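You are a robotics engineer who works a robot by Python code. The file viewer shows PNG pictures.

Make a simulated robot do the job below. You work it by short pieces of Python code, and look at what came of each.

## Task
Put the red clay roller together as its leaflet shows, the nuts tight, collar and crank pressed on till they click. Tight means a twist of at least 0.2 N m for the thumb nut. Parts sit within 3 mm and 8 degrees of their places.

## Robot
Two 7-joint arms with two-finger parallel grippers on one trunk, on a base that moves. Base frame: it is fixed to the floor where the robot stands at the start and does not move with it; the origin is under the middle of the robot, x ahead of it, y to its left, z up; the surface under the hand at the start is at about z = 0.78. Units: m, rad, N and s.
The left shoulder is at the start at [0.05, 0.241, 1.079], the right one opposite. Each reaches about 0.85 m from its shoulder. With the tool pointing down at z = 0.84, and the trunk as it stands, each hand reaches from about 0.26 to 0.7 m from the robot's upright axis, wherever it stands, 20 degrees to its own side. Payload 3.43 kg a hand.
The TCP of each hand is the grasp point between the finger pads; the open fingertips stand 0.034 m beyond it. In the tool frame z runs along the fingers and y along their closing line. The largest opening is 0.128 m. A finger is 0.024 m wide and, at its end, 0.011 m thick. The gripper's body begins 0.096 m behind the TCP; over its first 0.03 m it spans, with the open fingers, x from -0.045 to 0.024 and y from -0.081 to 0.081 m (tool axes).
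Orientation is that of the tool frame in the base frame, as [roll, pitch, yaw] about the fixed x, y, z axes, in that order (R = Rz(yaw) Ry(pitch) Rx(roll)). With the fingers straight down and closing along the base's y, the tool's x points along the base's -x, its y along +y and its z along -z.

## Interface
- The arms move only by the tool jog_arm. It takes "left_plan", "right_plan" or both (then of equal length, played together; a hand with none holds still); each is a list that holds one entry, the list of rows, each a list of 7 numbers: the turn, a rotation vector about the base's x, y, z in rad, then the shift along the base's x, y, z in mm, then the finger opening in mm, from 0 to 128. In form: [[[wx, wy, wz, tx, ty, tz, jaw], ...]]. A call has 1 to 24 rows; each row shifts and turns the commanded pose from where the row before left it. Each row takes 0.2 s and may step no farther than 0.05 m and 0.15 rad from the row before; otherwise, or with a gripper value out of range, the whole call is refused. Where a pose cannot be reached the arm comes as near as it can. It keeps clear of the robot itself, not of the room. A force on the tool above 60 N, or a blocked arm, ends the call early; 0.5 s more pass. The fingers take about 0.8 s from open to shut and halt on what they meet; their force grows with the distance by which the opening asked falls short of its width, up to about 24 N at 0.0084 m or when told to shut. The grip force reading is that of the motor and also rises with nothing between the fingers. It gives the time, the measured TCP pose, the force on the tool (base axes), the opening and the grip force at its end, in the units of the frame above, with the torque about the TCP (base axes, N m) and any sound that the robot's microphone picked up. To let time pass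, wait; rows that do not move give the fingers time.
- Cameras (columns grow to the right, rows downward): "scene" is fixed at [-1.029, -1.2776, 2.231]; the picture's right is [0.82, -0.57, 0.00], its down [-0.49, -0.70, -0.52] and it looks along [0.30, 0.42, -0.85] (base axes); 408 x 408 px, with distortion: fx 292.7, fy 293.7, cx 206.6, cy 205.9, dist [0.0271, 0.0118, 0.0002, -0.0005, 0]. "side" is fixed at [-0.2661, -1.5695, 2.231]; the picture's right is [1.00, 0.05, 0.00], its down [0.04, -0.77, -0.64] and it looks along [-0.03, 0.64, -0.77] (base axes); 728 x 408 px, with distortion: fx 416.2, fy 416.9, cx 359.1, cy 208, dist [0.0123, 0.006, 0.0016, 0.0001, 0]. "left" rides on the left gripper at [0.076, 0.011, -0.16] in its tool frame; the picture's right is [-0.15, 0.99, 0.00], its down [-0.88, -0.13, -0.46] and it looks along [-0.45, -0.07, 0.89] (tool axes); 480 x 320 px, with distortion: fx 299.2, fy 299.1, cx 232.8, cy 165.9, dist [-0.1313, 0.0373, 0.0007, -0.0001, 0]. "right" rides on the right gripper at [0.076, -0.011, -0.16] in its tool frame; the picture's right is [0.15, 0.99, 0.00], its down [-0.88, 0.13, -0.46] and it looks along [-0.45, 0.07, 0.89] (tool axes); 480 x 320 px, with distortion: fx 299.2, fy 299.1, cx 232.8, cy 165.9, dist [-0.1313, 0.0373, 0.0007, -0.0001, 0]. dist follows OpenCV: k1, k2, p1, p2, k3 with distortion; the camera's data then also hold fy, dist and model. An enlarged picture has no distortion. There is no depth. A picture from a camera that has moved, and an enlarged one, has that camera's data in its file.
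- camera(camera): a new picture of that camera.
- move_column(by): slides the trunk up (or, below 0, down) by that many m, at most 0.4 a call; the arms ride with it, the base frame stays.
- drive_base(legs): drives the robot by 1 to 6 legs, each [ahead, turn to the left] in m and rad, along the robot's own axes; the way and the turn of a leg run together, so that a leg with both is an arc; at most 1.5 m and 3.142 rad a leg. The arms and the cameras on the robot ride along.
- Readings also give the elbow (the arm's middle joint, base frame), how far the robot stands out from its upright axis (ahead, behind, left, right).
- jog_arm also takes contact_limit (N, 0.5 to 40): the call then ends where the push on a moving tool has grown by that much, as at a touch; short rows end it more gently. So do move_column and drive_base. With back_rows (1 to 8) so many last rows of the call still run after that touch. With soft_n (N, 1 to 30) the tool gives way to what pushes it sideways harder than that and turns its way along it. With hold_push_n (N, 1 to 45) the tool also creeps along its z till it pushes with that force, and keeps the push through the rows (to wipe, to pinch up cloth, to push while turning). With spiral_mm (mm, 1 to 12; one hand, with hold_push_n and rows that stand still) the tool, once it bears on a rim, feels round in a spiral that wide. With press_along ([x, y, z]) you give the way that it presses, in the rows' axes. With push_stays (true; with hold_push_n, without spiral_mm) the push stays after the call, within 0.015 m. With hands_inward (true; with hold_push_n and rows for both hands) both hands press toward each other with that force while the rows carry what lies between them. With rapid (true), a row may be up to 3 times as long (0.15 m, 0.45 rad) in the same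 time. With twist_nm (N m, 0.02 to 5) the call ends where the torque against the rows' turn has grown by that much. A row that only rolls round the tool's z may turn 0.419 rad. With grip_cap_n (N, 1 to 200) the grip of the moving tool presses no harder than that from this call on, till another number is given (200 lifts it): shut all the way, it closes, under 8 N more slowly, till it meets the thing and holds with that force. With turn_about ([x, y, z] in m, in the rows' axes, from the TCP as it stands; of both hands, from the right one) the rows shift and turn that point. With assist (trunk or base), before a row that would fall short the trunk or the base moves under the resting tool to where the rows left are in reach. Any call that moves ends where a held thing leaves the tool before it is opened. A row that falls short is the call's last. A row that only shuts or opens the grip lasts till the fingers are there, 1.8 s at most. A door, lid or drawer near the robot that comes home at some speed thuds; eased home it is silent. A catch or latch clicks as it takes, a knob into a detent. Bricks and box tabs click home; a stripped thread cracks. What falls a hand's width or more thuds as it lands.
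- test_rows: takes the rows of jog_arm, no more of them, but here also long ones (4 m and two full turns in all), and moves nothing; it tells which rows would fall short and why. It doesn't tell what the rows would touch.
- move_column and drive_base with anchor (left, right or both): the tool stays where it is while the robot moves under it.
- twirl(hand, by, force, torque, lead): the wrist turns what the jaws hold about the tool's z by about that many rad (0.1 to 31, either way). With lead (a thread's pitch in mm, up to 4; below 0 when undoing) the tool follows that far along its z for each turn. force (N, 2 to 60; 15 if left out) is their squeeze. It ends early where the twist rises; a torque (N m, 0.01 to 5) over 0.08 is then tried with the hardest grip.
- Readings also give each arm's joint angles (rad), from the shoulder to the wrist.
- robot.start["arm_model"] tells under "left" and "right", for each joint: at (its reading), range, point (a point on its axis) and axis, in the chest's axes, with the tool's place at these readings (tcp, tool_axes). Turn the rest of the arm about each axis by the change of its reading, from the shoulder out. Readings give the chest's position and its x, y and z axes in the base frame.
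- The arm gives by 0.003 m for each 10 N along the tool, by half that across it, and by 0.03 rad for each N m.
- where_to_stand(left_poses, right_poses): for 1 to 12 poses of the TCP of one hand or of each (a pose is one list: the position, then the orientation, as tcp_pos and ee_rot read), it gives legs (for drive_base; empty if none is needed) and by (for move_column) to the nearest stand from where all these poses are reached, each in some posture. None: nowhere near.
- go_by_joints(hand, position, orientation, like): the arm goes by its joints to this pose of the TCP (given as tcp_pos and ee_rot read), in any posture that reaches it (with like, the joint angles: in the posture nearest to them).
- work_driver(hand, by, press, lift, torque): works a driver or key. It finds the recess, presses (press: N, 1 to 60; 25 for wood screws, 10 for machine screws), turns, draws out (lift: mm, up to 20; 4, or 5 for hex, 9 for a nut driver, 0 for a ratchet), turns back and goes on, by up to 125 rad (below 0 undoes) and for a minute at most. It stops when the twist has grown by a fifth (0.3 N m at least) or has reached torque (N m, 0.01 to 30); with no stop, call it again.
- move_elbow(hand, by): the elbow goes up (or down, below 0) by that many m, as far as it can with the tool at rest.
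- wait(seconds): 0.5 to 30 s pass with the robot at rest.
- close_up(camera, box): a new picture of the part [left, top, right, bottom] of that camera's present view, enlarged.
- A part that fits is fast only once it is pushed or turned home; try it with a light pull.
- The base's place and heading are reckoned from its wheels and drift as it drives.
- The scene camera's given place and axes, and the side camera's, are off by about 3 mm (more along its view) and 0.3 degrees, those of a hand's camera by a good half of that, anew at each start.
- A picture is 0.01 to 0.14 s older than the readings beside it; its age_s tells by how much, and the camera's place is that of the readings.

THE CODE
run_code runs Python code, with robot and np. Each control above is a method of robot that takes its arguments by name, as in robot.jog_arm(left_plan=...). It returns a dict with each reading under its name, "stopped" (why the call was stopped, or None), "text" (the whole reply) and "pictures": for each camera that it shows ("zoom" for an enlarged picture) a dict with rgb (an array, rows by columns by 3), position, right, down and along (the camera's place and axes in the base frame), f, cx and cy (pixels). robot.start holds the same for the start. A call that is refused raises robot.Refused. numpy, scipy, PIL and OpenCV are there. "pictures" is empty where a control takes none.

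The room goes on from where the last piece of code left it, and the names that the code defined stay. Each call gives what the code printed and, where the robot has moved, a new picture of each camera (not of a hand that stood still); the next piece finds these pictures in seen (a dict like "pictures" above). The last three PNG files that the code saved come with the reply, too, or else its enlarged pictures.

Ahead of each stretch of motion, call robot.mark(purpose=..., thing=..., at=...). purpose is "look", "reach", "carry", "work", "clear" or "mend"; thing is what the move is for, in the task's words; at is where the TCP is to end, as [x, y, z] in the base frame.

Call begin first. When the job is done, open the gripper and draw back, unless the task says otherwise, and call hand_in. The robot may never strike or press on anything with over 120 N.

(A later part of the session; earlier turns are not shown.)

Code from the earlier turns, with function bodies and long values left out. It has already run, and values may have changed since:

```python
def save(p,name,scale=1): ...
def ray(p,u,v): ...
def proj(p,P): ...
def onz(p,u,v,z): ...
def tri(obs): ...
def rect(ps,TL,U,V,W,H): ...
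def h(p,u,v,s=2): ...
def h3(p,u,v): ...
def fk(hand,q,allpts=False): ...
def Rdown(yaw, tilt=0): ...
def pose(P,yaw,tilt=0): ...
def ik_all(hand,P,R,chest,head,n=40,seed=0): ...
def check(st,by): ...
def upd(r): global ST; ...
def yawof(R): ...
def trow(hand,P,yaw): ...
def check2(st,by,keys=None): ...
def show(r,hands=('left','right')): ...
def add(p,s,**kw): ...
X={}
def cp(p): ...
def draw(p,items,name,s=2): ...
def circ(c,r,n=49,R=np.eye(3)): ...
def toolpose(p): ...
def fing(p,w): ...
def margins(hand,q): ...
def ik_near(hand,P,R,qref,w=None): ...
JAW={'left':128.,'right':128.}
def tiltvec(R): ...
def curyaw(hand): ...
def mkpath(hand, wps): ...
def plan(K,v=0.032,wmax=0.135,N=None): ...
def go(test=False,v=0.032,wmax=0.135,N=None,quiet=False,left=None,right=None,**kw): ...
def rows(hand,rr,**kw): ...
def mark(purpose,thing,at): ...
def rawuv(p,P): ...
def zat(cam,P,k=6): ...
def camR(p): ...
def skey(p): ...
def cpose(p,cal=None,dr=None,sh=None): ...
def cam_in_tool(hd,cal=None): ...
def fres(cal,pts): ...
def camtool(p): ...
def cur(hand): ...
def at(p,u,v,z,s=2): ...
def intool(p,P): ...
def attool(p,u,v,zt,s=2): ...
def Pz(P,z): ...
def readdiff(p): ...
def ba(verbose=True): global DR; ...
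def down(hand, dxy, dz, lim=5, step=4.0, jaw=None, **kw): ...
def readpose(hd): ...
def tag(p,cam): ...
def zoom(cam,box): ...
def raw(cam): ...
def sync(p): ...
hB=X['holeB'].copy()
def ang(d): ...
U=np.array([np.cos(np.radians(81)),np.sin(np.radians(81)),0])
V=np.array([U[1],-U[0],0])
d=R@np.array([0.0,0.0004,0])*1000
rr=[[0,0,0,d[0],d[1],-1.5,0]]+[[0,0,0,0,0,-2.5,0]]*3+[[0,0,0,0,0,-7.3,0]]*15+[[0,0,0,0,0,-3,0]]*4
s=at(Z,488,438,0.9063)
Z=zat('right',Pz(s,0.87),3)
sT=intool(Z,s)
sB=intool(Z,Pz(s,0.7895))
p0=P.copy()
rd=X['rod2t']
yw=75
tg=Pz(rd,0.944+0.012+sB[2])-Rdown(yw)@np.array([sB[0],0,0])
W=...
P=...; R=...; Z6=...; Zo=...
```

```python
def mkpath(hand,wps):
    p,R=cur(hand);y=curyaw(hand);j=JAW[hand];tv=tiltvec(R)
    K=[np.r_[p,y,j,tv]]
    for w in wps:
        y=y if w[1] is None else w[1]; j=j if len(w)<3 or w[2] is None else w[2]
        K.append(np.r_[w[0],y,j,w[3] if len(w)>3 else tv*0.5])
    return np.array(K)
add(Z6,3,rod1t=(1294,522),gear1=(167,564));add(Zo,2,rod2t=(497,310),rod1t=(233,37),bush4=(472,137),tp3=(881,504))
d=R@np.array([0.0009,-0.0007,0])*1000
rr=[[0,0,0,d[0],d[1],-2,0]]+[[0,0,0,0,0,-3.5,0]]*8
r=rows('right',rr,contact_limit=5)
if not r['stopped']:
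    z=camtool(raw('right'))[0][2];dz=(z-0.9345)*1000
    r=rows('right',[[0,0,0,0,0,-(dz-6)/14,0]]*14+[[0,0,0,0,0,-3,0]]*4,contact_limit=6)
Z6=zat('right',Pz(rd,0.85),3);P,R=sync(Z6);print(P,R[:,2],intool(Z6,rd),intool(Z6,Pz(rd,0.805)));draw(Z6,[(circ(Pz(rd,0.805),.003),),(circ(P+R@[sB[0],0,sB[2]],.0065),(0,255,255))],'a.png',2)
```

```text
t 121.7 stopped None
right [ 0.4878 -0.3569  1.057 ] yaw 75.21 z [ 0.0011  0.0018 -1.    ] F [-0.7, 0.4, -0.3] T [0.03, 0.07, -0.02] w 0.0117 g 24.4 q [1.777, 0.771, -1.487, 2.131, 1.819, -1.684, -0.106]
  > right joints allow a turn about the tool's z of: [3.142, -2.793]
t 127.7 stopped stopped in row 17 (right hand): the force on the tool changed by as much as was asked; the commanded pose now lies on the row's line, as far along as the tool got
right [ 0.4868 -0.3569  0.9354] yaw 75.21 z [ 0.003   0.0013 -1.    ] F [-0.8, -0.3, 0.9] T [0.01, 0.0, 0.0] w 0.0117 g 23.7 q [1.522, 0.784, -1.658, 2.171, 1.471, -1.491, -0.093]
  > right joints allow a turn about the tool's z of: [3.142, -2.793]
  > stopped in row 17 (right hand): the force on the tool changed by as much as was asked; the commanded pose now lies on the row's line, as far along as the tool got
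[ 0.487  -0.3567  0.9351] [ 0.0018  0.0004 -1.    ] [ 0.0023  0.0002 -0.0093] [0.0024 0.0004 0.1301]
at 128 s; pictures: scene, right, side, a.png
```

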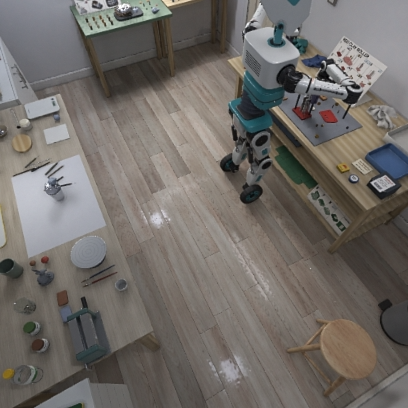

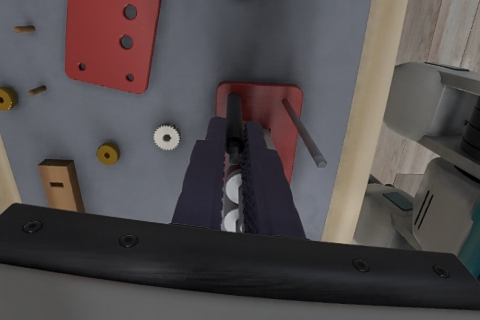

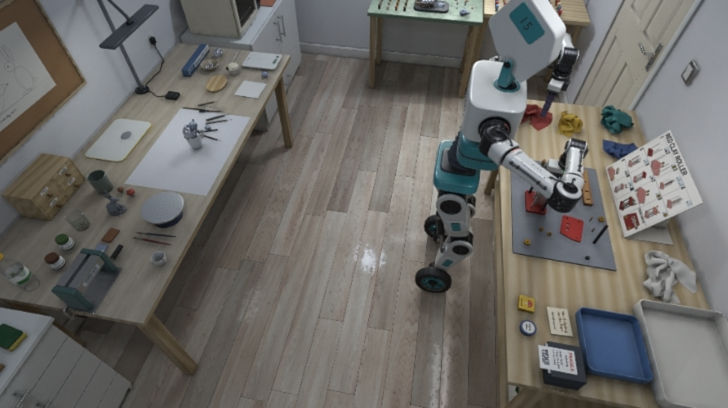

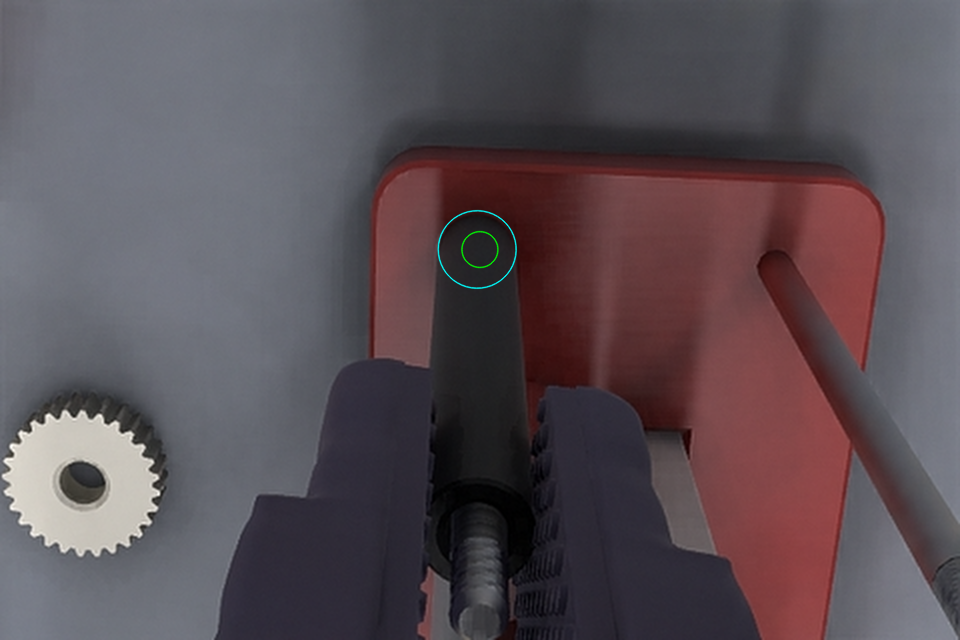

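```python
p0=P.copy();mark('clear','second black spacer',Pz(p0,1.0))
rows('right',[[0,0,0,0,0,0,22]]);sync(raw('right'))
s=X['sp3t']
mark('reach','third black spacer',Pz(s,0.92))
W=dict(right=[(Pz(p0,0.975),75,23),(Pz(p0-0.012*U+0.005*V,1.005),72,28),(Pz((p0+s)/2,1.01),48,32),(Pz(s-0.006*V,0.98),27),(Pz(s,0.92),25,32)])
if go(test=True,**W):
    go(**W)
    Z=zat('right',Pz(s,0.87),3);P,R=sync(Z);print(P,R[:,2],intool(Z,s));draw(Z,[(circ(s,.0065),),(circ(Pz(s,0.7895),.0065),)],'a.png',2)
```

```text
t 128.4 stopped None
right [ 0.4869 -0.3573  0.9349] yaw 75.21 z [ 0.003   0.0013 -1.    ] F [0.1, 1.2, 0.2] T [0.02, -0.03, 0.02] w 0.0218 g 0.2 q [1.522, 0.778, -1.656, 2.169, 1.471, -1.491, -0.091]
  > right joints allow a turn about the tool's z of: [3.142, -2.793]
13 rows: every row is in reach
t 131.4 stopped None
right [ 0.6682 -0.5116  0.9208] yaw 24.67 z [-0.0056  0.0003 -1.    ] F [0.1, -0.7, -0.2] T [0.02, 0.0, 0.02] w 0.0317 g 0.0 q [1.501, 0.681, -1.621, 1.258, 1.55, -1.468, -0.024]
  > right joints allow a turn about the tool's z of: [2.967, -2.967]
[ 0.6688 -0.5111  0.9208] [-0.005   0.0005 -1.    ] [-0.0001 -0.0007  0.0145]
at 131 s; pictures: scene, right, side, a.png
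```

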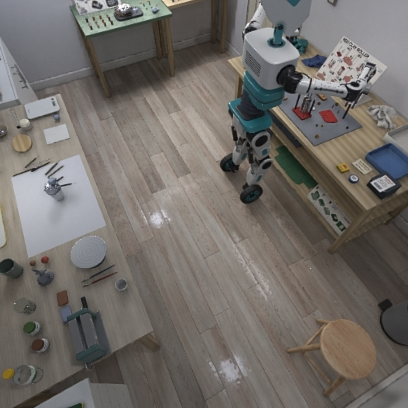

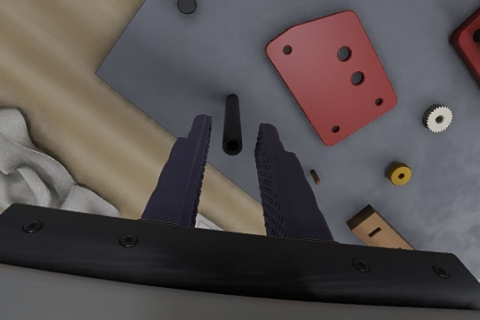

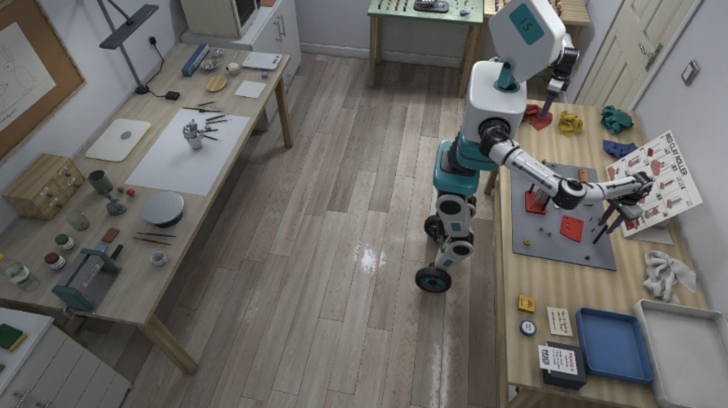

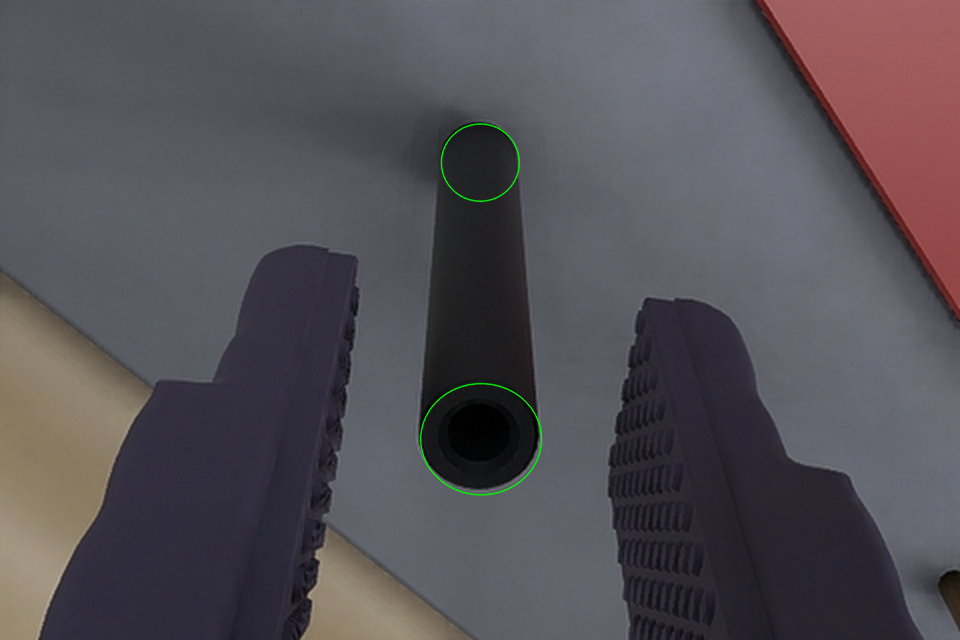

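```python
Zp=zat('right',(X['tp1']+X['tpB'])/2,2.2);draw(Zp,[(X[k],) for k in('tp1','tp2','tp3','tpA','tpB')],'c.png',3)
s=at(Z,479,435,0.9063)
d=R@np.array([0,intool(Z,s)[1],0])*1000
rows('right',[[0,0,0,d[0],d[1],0,20]]);rows('right',[[0,0,0,0,0,0,0]])
P,R=sync(raw('right'));sT=R.T@(s-P);sB=R.T@(Pz(s,0.7895)-P);print(sT,sB)
p0=P.copy();rd=X['rod1t'];yw=-9;tg=Pz(rd,0.944+0.012+sB[2])-Rdown(yw)@np.array([sB[0],0,0])
mark('carry','third black spacer',Pz(tg,0.935))
W=dict(right=[(Pz(p0,0.952),25,0),(Pz(p0*0.8+tg*0.2,1.045),18),(Pz(p0*0.4+tg*0.6,1.10),0),(Pz(p0*0.06+tg*0.94,1.104),yw),(tg,yw)])
if go(test=True,**W):
    go(**W)
    Z6=zat('right',rd,4);P,R=sync(Z6);print(P,R[:,2],intool(Z6,rd));draw(Z6,[(circ(rd,.003),),(circ(Pz(rd,0.805),.003),),(circ(P+R@[sB[0],0,sB[2]],.0065),(0,255,255)),(X['rod3t'],)],'a.png',3)
    Zo=zat('left',rd,6);draw(Zo,[(rd,),(circ(P+R@[sB[0],0,sB[2]],.0065),(0,255,255))],'b.png',2)
```

```text
t 132.2 stopped None
right [ 0.6702 -0.513   0.9219] yaw 24.67 z [-0.0056  0.0003 -1.    ] F [-0.1, -0.4, -0.7] T [-0.02, -0.04, -0.04] w 0.0196 g 0.0 q [1.501, 0.682, -1.621, 1.257, 1.55, -1.47, -0.028]
  > right joints allow a turn about the tool's z of: [2.967, -2.967]
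t 132.8 stopped None
right [ 0.6702 -0.5131  0.9219] yaw 24.67 z [-0.0056  0.0003 -1.    ] F [-0.3, 0.1, -0.1] T [-0.02, 0.01, 0.03] w 0.0119 g 24.2 q [1.501, 0.682, -1.621, 1.257, 1.55, -1.47, -0.028]
  > right joints allow a turn about the tool's z of: [2.967, -2.967]
[0.0005 0.0002 0.0152] [-0.0002 -0.      0.132 ]
14 rows: every row is in reach
t 136.1 stopped None
right [ 0.433  -0.3522  1.0871] yaw -8.97 z [-0.0012 -0.0014 -1.    ] F [-0.5, 0.0, 0.5] T [0.04, 0.01, 0.02] w 0.0119 g 23.7 q [1.89, 0.819, -1.461, 2.286, 1.963, -1.681, 1.485]
  > right joints allow a turn about the tool's z of: [1.571, -4.538]
[ 0.4336 -0.3523  1.0873] [-0.0007 -0.0001 -1.    ] [-0.0032  0.0016  0.1428]
at 136 s; pictures: scene, right, side, c.png, a.png, b.png
```

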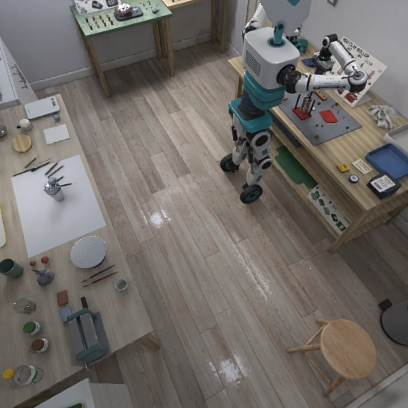

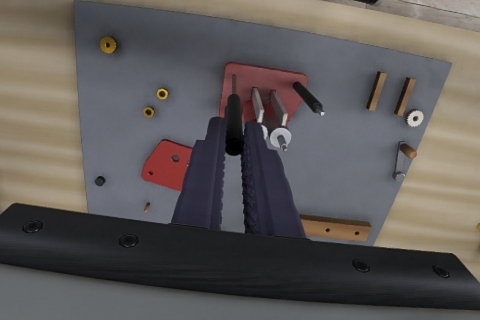

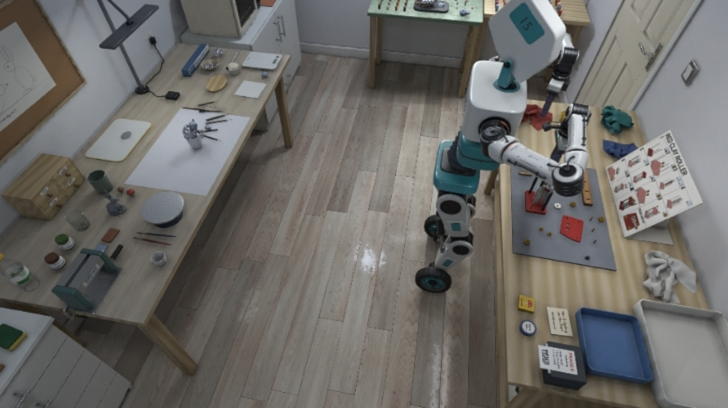

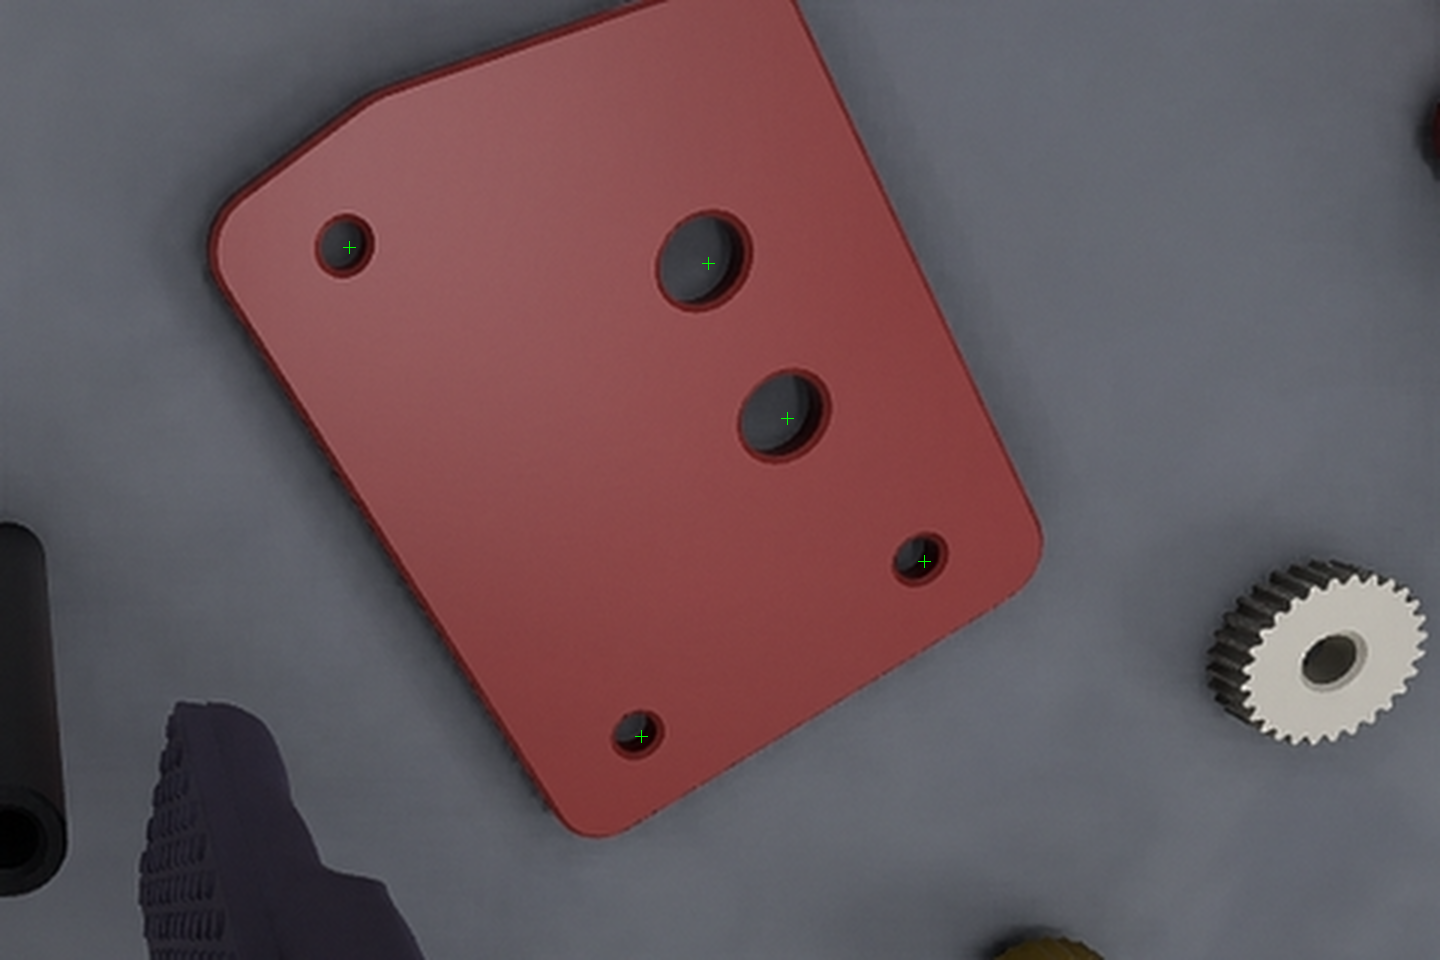

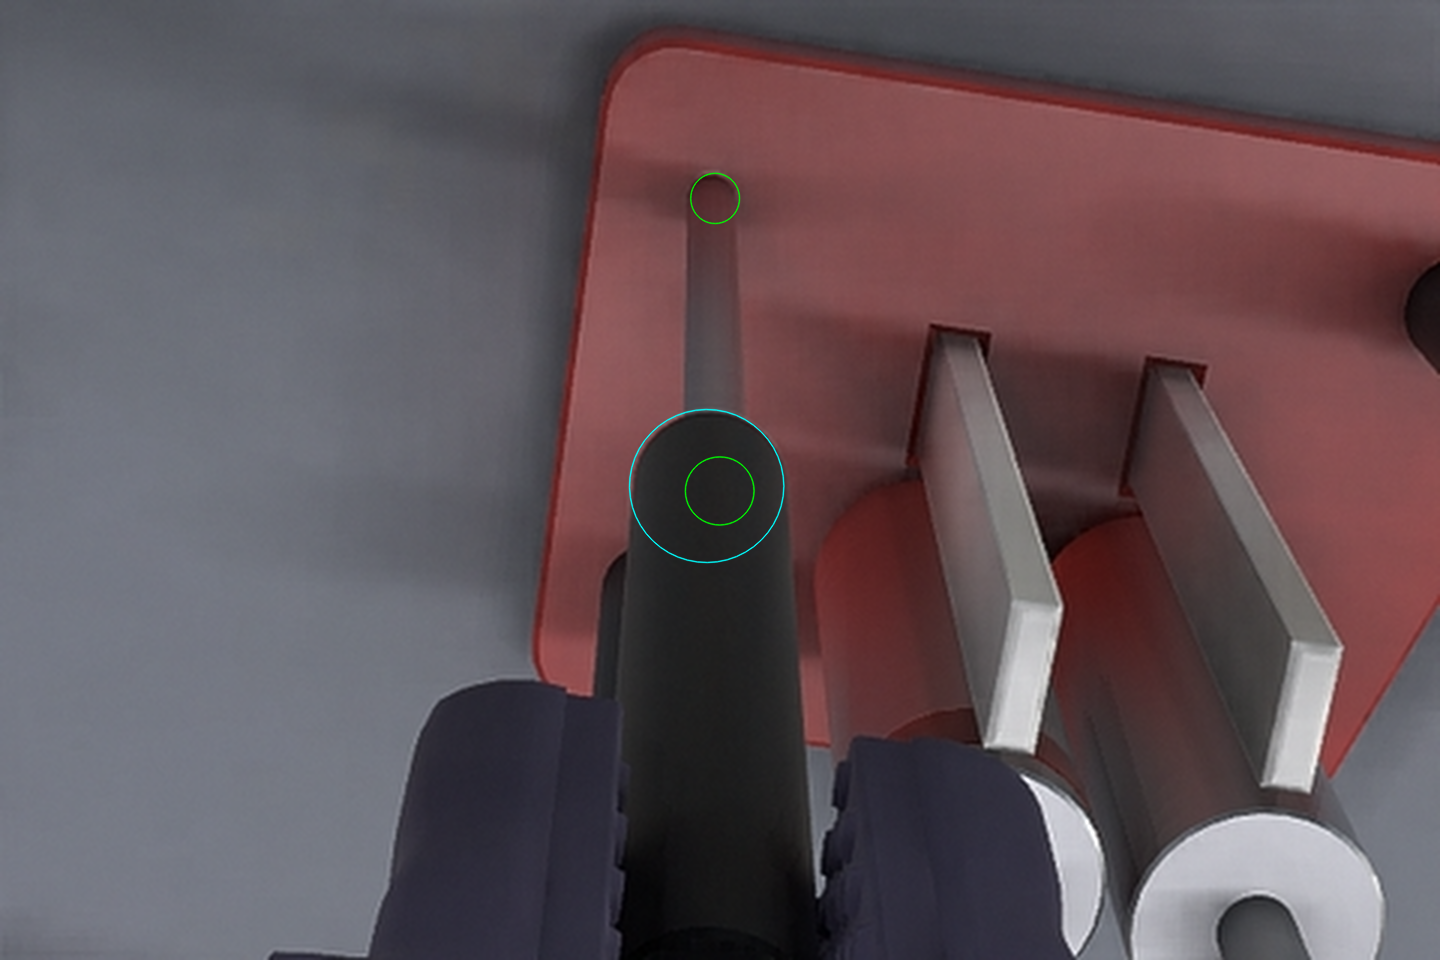

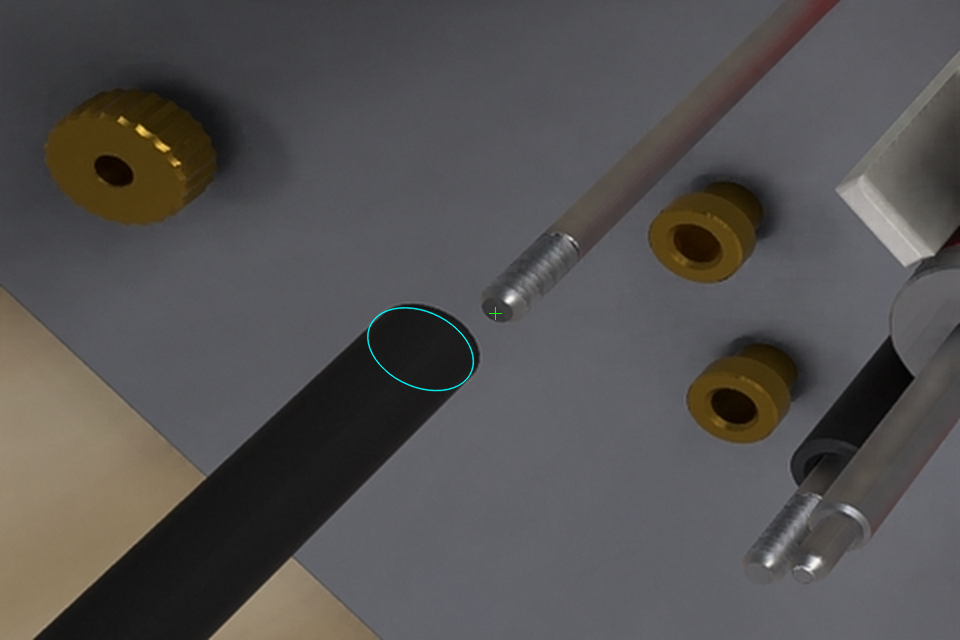

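```python
add(Zp,3,tp3=(345,246),tpB=(704,260),tpA=(784,416),tp2=(920,559),tp1=(638,735),gear1=(1334,661))
d=R@np.array([-0.0026,0.0010,0])*1000
rr=[[0,0,0,d[0],d[1],-1,0]]+[[0,0,0,0,0,-3.5,0]]*8
r=rows('right',rr,contact_limit=5)
if not r['stopped']:
    Pq,Rq=camtool(raw('right'));print(Rq.T@(rd-Pq));dz=(Pq[2]-0.805-sB[2])*1000
    r=rows('right',[[0,0,0,0,0,-(dz-6)/14,0]]*14+[[0,0,0,0,0,-3,0]]*4,contact_limit=6)
Z6=zat('right',Pz(rd,0.85),3);P,R=sync(Z6);print(P,R[:,2],intool(Z6,rd),intool(Z6,Pz(rd,0.805)));draw(Z6,[(circ(Pz(rd,0.805),.003),),(circ(P+R@[sB[0],0,sB[2]],.0065),(0,255,255))],'a.png',2)
```

```text
t 137.7 stopped stopped in row 6 (right hand): the force on the tool changed by as much as was asked; the commanded pose now lies on the row's line, as far along as the tool got
right [ 0.4396 -0.3517  1.0772] yaw -8.97 z [-0.0002 -0.0016 -1.    ] F [-0.5, 0.1, -0.1] T [0.0, -0.04, 0.01] w 0.0119 g 23.5 q [1.862, 0.813, -1.477, 2.279, 1.923, -1.669, 1.475]
  > right joints allow a turn about the tool's z of: [1.571, -4.538]
  > stopped in row 6 (right hand): the force on the tool changed by as much as was asked; the commanded pose now lies on the row's line, as far along as the tool got
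[ 0.4394 -0.3515  1.0776] [-0.001  -0.0008 -1.    ] [0.0024 0.0001 0.1331] [0.0023 0.0002 0.2726]
at 138 s; pictures: scene, right, side, a.png
```

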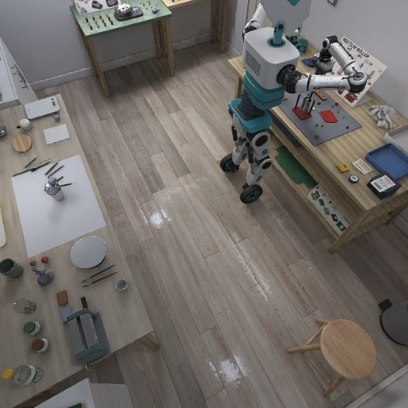

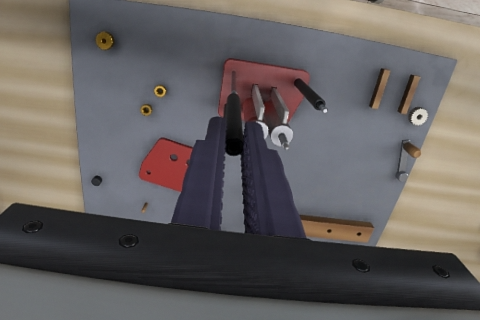

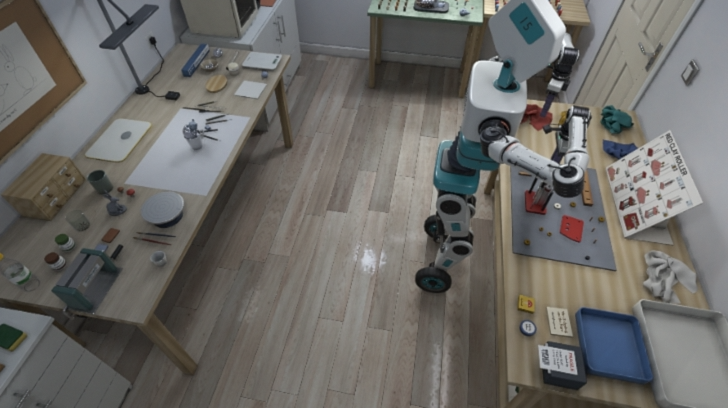

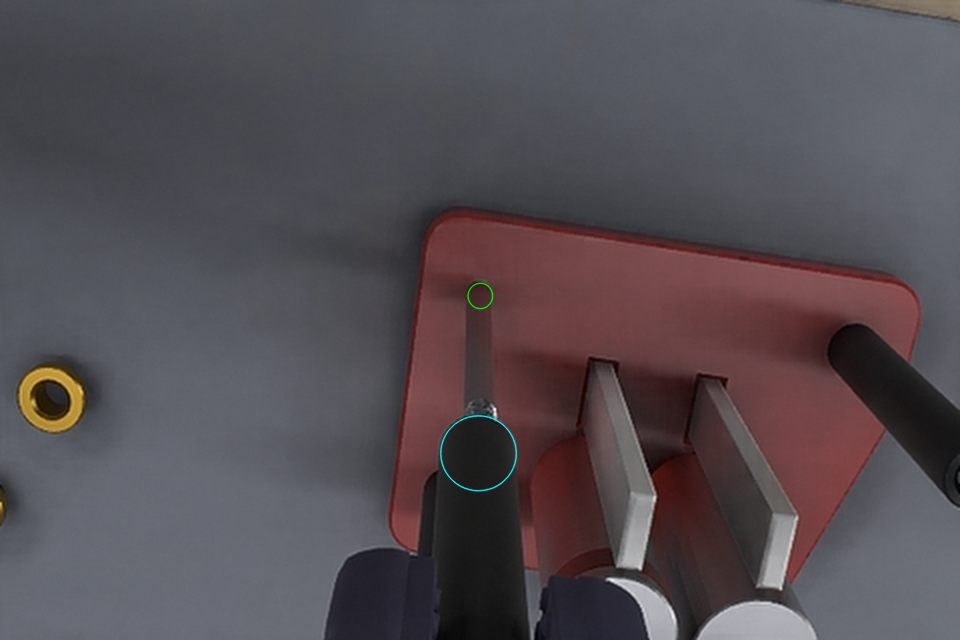

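```python
mark('mend','third black spacer',Pz(tg,1.077))
d=R@np.array([0.0027,0.0,0])*1000
rows('right',[[0,0,0,d[0]/2,d[1]/2,0.7,0],[0,0,0,d[0]/2,d[1]/2,0,0]])
Z6=zat('right',rd,4);P,R=sync(Z6);print(P,R[:,2],intool(Z6,rd));draw(Z6,[(circ(rd,.003),),(circ(Pz(rd,0.805),.003),),(circ(P+R@[sB[0],0,sB[2]],.0065),(0,255,255))],'a.png',2)
Zo=zat('left',rd,6);draw(Zo,[(rd,),(circ(P+R@[sB[0],0,sB[2]],.0065),(0,255,255))],'b.png',2)
```

```text
t 138.5 stopped None
right [ 0.4364 -0.3513  1.0775] yaw -8.97 z [-0.0012 -0.0014 -1.    ] F [0.1, 0.2, 0.4] T [0.03, -0.05, 0.01] w 0.0119 g 24.2 q [1.866, 0.813, -1.473, 2.288, 1.93, -1.669, 1.485]
  > right joints allow a turn about the tool's z of: [1.571, -4.538]
[ 0.4365 -0.3508  1.0778] [-0.0008 -0.0002 -1.    ] [-0.0006 -0.0003  0.1333]
at 139 s; pictures: scene, side, a.png, b.png
```

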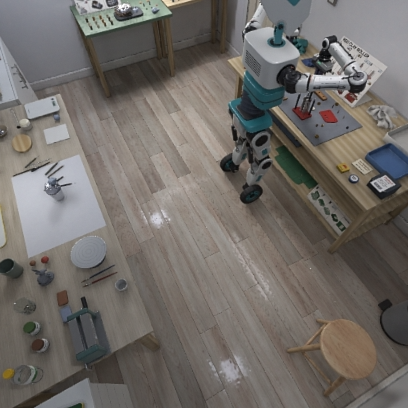

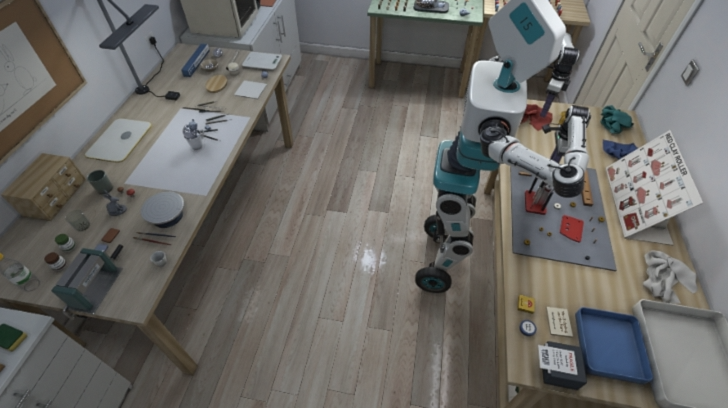

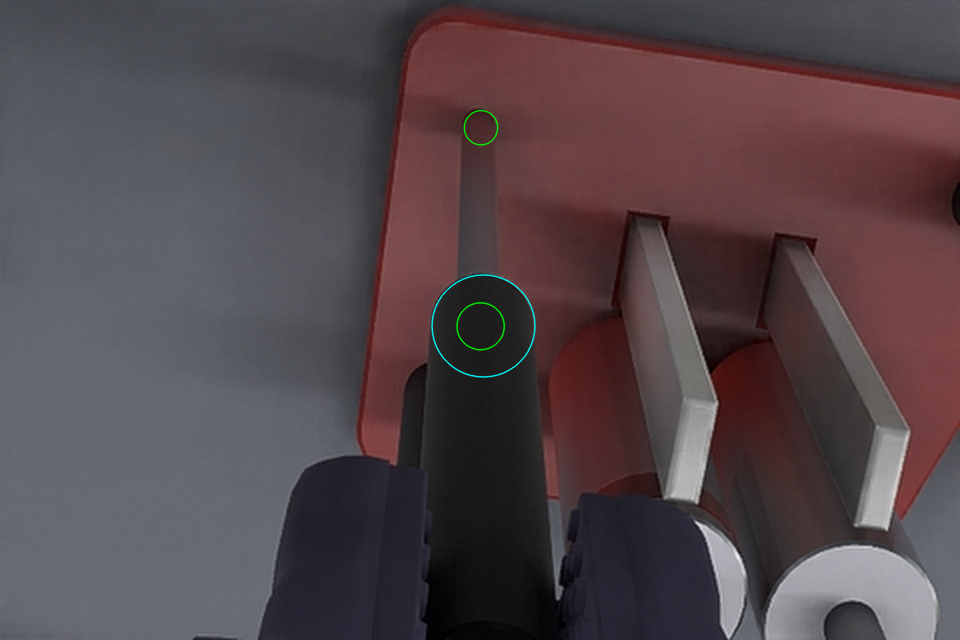

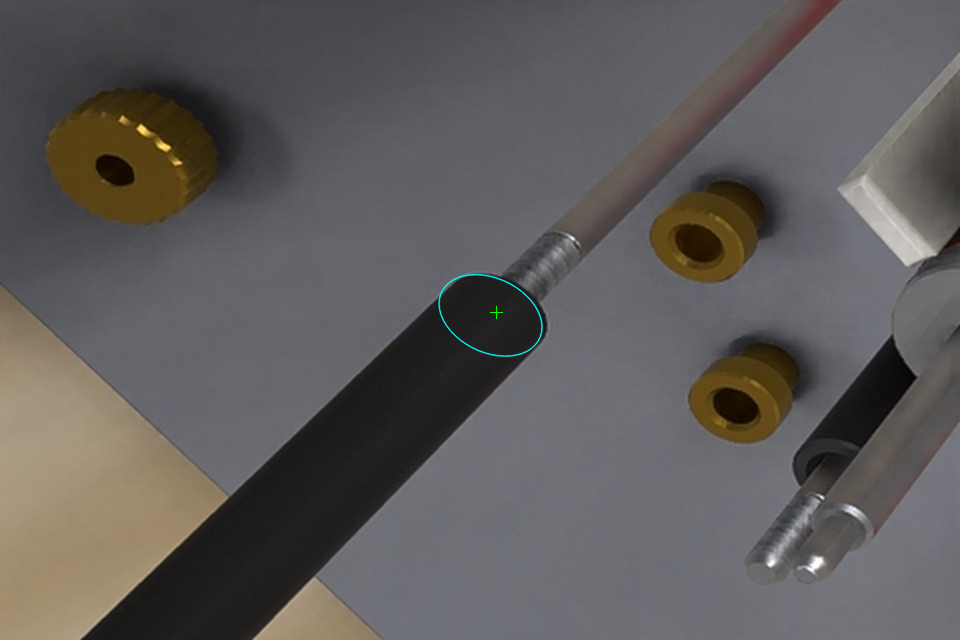

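```python
mark('carry','third black spacer',Pz(tg,0.937))
d=R@np.array([0.0,-0.0004,0])*1000
r=rows('right',[[0,0,0,d[0],d[1],-2,0]]+[[0,0,0,0,0,-3.5,0]]*5,contact_limit=5)
if not r['stopped']:
    Pq,Rq=camtool(raw('right'));print(Rq.T@(rd-Pq));dz=(Pq[2]-0.805-sB[2])*1000
    r=rows('right',[[0,0,0,0,0,-(dz-6)/14,0]]*14+[[0,0,0,0,0,-3,0]]*4,contact_limit=6)
Z6=zat('right',Pz(rd,0.85),3);P,R=sync(Z6);print(P,R[:,2],intool(Z6,rd),intool(Z6,Pz(rd,0.805)));draw(Z6,[(circ(Pz(rd,0.805),.003),),(circ(P+R@[sB[0],0,sB[2]],.0065),(0,255,255))],'a.png',2)
```

```text
t 140.0 stopped None
right [ 0.436  -0.3516  1.0591] yaw -8.97 z [-0.0012 -0.0014 -1.    ] F [0.1, 0.2, 0.9] T [-0.01, 0.0, -0.01] w 0.0119 g 24.3 q [1.826, 0.82, -1.503, 2.313, 1.873, -1.641, 1.491]
  > right joints allow a turn about the tool's z of: [1.571, -4.538]
[-0.0011 -0.0005  0.1139]
t 146.0 stopped stopped in row 18 (right hand): the force on the tool changed by as much as was asked; the commanded pose now lies on the row's line, as far along as the tool got
right [ 0.437  -0.3497  0.9376] yaw -8.97 z [-0.0002 -0.0016 -1.    ] F [-0.4, 0.4, 0.2] T [-0.03, -0.01, 0.05] w 0.0118 g 23.6 q [1.569, 0.82, -1.721, 2.351, 1.463, -1.464, 1.518]
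  > right joints allow a turn about the tool's z of: [1.396, -4.538]
  > stopped in row 18 (right hand): the force on the tool changed by as much as was asked; the commanded pose now lies on the row's line, as far along as the tool got
[ 0.4372 -0.3498  0.9371] [-0.0003 -0.0003 -1.    ] [ 0.0001 -0.0015 -0.0074] [ 0.0001 -0.0014  0.1321]
at 146 s; pictures: scene, right, side, a.png
```

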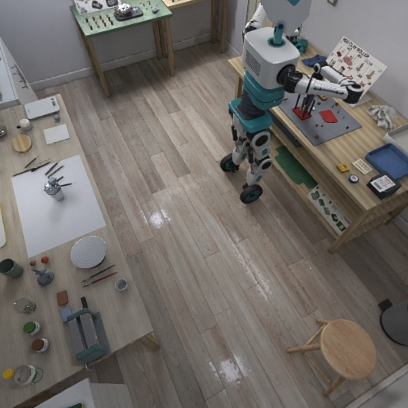

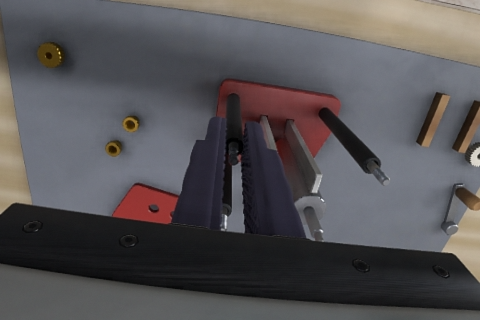

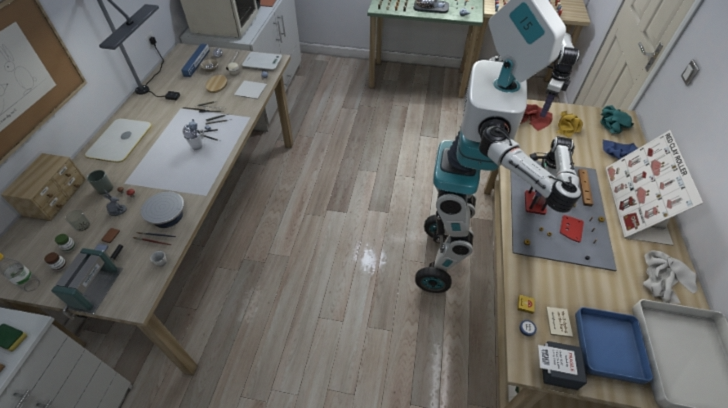

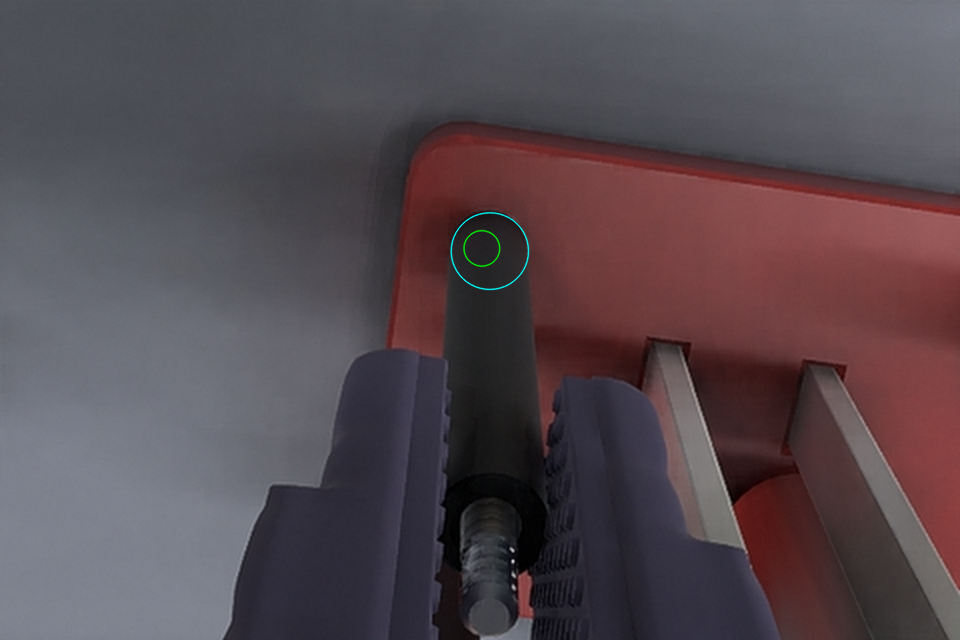

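```python
D=ba(['tp1','tp2','tp3','tpA','tpB','rod1t','rod2t','rod3t','holeA','holeB']);P,R=sync(Z6)
u2=X['tp3']-X['tp1'];u2[2]=0;u2/=np.linalg.norm(u2);v2=np.array([u2[1],-u2[0],0]);print(ang(u2))
for k in('tp1','tp2','tp3','tpA','tpB'):print(k,(X[k]-X['tp1'])@u2*1000,(X[k]-X['tp1'])@v2*1000)
for k in('rod2t','rod3t','holeA','holeB'):print(k,(X[k]-X['rod1t'])@U*1000,(X[k]-X['rod1t'])@V*1000)
for uv in[(222,285),(330,455),(560,818),(797,5),(1035,510),(700,785),(1000,603),(260,180),(380,98),(660,2)]:
    q=at(Zp,*uv,0.7968,3)-X['tp1'];print(uv,round(q@u2*1000,1),round(q@v2*1000,1))
Zo2=zat('left',Pz(hB,0.89),2.5);draw(Zo2,[(X['rod3t'],),(circ(Pz(X['rod3t'],0.805),.0065),),(X['bush3'],),(X['nut1'],),(X['tpA'],)],'b.png',3)
```

```text
holeA [ 0.4834 -0.3248  0.8049] sd [0.3 0.3 0.8] worst ('le0', [0.0, 0.39])
holeB [ 0.4879 -0.2974  0.8047] sd [0.2 0.2 0.8] worst ('le0', [0.32, 0.54])
rod2t [ 0.4862 -0.3589  0.9446] sd [0.2 0.2 0.7] worst ('si0', [0.52, -0.55])
rod3t [ 0.4514 -0.2583  0.9439] sd [0.2 0.3 0.8] worst ('si0', [-0.77, -0.77])
tpA [ 0.5832 -0.4246  0.7966] sd [0.2 0.3 0.8] worst ('le69', [-0.25, 0.29])
tpB [ 0.5733 -0.4505  0.7966] sd [0.2 0.2 0.8] worst ('le69', [-0.15, 0.45])
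tp2 [ 0.5876 -0.3908  0.7967] sd [0.2 0.2 0.8] worst ('le7', [0.49, 0.42])
tp3 [ 0.6007 -0.4964  0.7969] sd [0.3 0.3 0.8] worst ('le0', [-0.02, -0.77])
tp1 [ 0.6342 -0.4086  0.7968] sd [0.3 0.2 0.8] worst ('sc0', [-0.56, -0.31])
rod1t [ 0.4369 -0.3511  0.9443] sd [0.2 0.2 0.7] worst ('sc0', [0.9, -0.84])
left [ 0.3491 -0.9739  0.115  -1.7953  0.6675  1.0143] sd [0.2 0.3 0.7 0.8 0.8 0.7]
right [-0.4574  0.8086  1.4549  0.1013 -0.8354  0.1227] sd [0.2 0.3 0.7 0.9 0.8 0.7]
rms 0.5489296448514631 cost 107.02083514527678
-110.90134257484104
tp1 0.0 0.0
tp2 0.02112961204932956 49.93716981109049
tp3 94.04153711151612 0.0
tpA 33.1826524567922 41.89872154481037
tpB 60.86922147315307 41.95518644325606
rod2t -0.01905505535320859 49.9526723192083
rod3t 93.88152136083703 -0.16324183924749763
holeA 33.234910646676596 41.80718569612058
holeB 61.01086868325219 41.952416347008366
(222, 285) 100.1 -17.7
(330, 455) 69.4 -17.7
(560, 818) -5.7 -17.7
(797, 5) 83.8 67.3
(1035, 510) -3.2 67.6
(700, 785) -14.3 4.3
(1000, 603) -14.2 57.4
(260, 180) 108.9 -5.4
(380, 98) 107.9 14.2
(660, 2) 95.4 52.0
at 146 s; pictures: b.png
```

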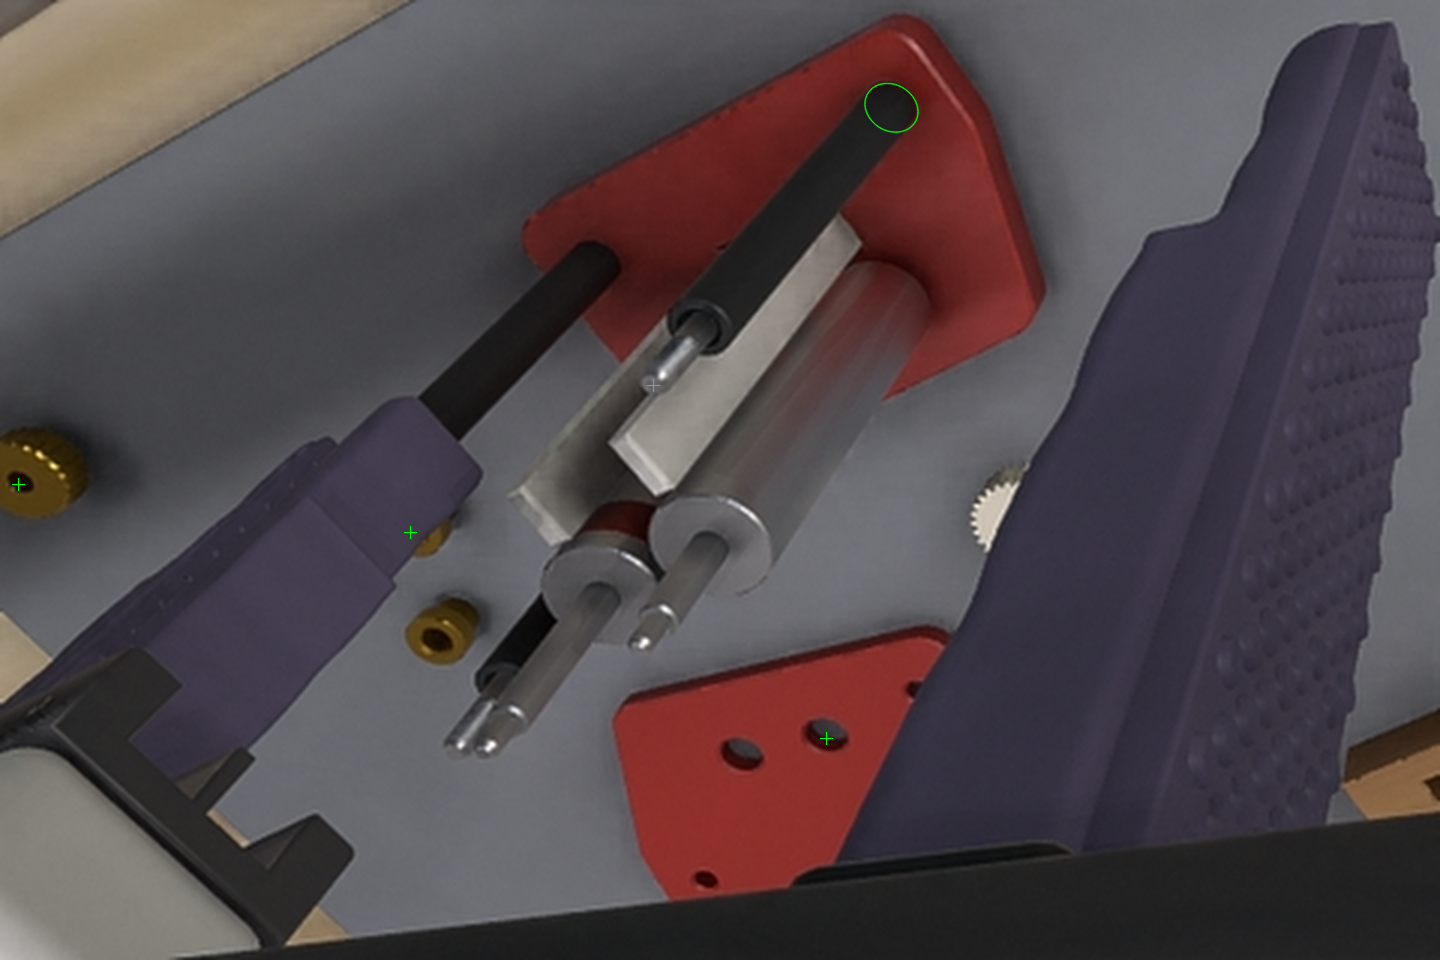

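```python
p0=P.copy();mark('clear','third black spacer',Pz(p0,1.0))
rows('right',[[0,0,0,0,0,0,21]]);sync(raw('right'))
G=X['tp1']+0.045*u2+0.0249*v2;yp=ang(u2)
mark('reach','top plate',Pz(G,0.8255))
W=dict(right=[(Pz(p0,0.975),-9,22),(Pz(p0-0.015*U,1.012),-14,26),(Pz((p0+G)/2-0.03*U,1.015),-55,70),(Pz(G-0.005*V-0.005*U,0.93),-102,102),(Pz(G,0.87),yp,102),(Pz(G,0.845),yp,102)])
if go(test=True,**W):
    go(**W)
    Z=zat('right',G,1.7);P,R=sync(Z);print(P,R[:,2],intool(Z,G));draw(Z,[(X[k],) for k in('tp1','tp2','tp3','tpA','tpB')],'a.png',3)
```

```text
t 146.8 stopped None
right [ 0.437  -0.3498  0.9376] yaw -8.97 z [-0.0002 -0.0016 -1.    ] F [0.2, 0.8, -0.5] T [0.05, 0.0, 0.01] w 0.0209 g 0.2 q [1.567, 0.82, -1.721, 2.351, 1.463, -1.464, 1.518]
  > right joints allow a turn about the tool's z of: [1.396, -4.538]
19 rows: every row is in reach
t 151.1 stopped None
right [ 0.5961 -0.4438  0.8441] yaw -110.84 z [-0.0037  0.0003 -1.    ] F [-0.2, 0.2, 0.4] T [-0.01, 0.01, 0.02] w 0.1019 g 0.0 q [1.428, 0.738, -1.78, 1.621, 1.447, -1.276, 2.676]
  > right joints allow a turn about the tool's z of: [0.349, -5.585]
[ 0.5958 -0.4433  0.8441] [-0.0036  0.0002 -1.    ] [ 0.0012 -0.0013  0.0473]
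at 151 s; pictures: scene, right, side, a.png
```

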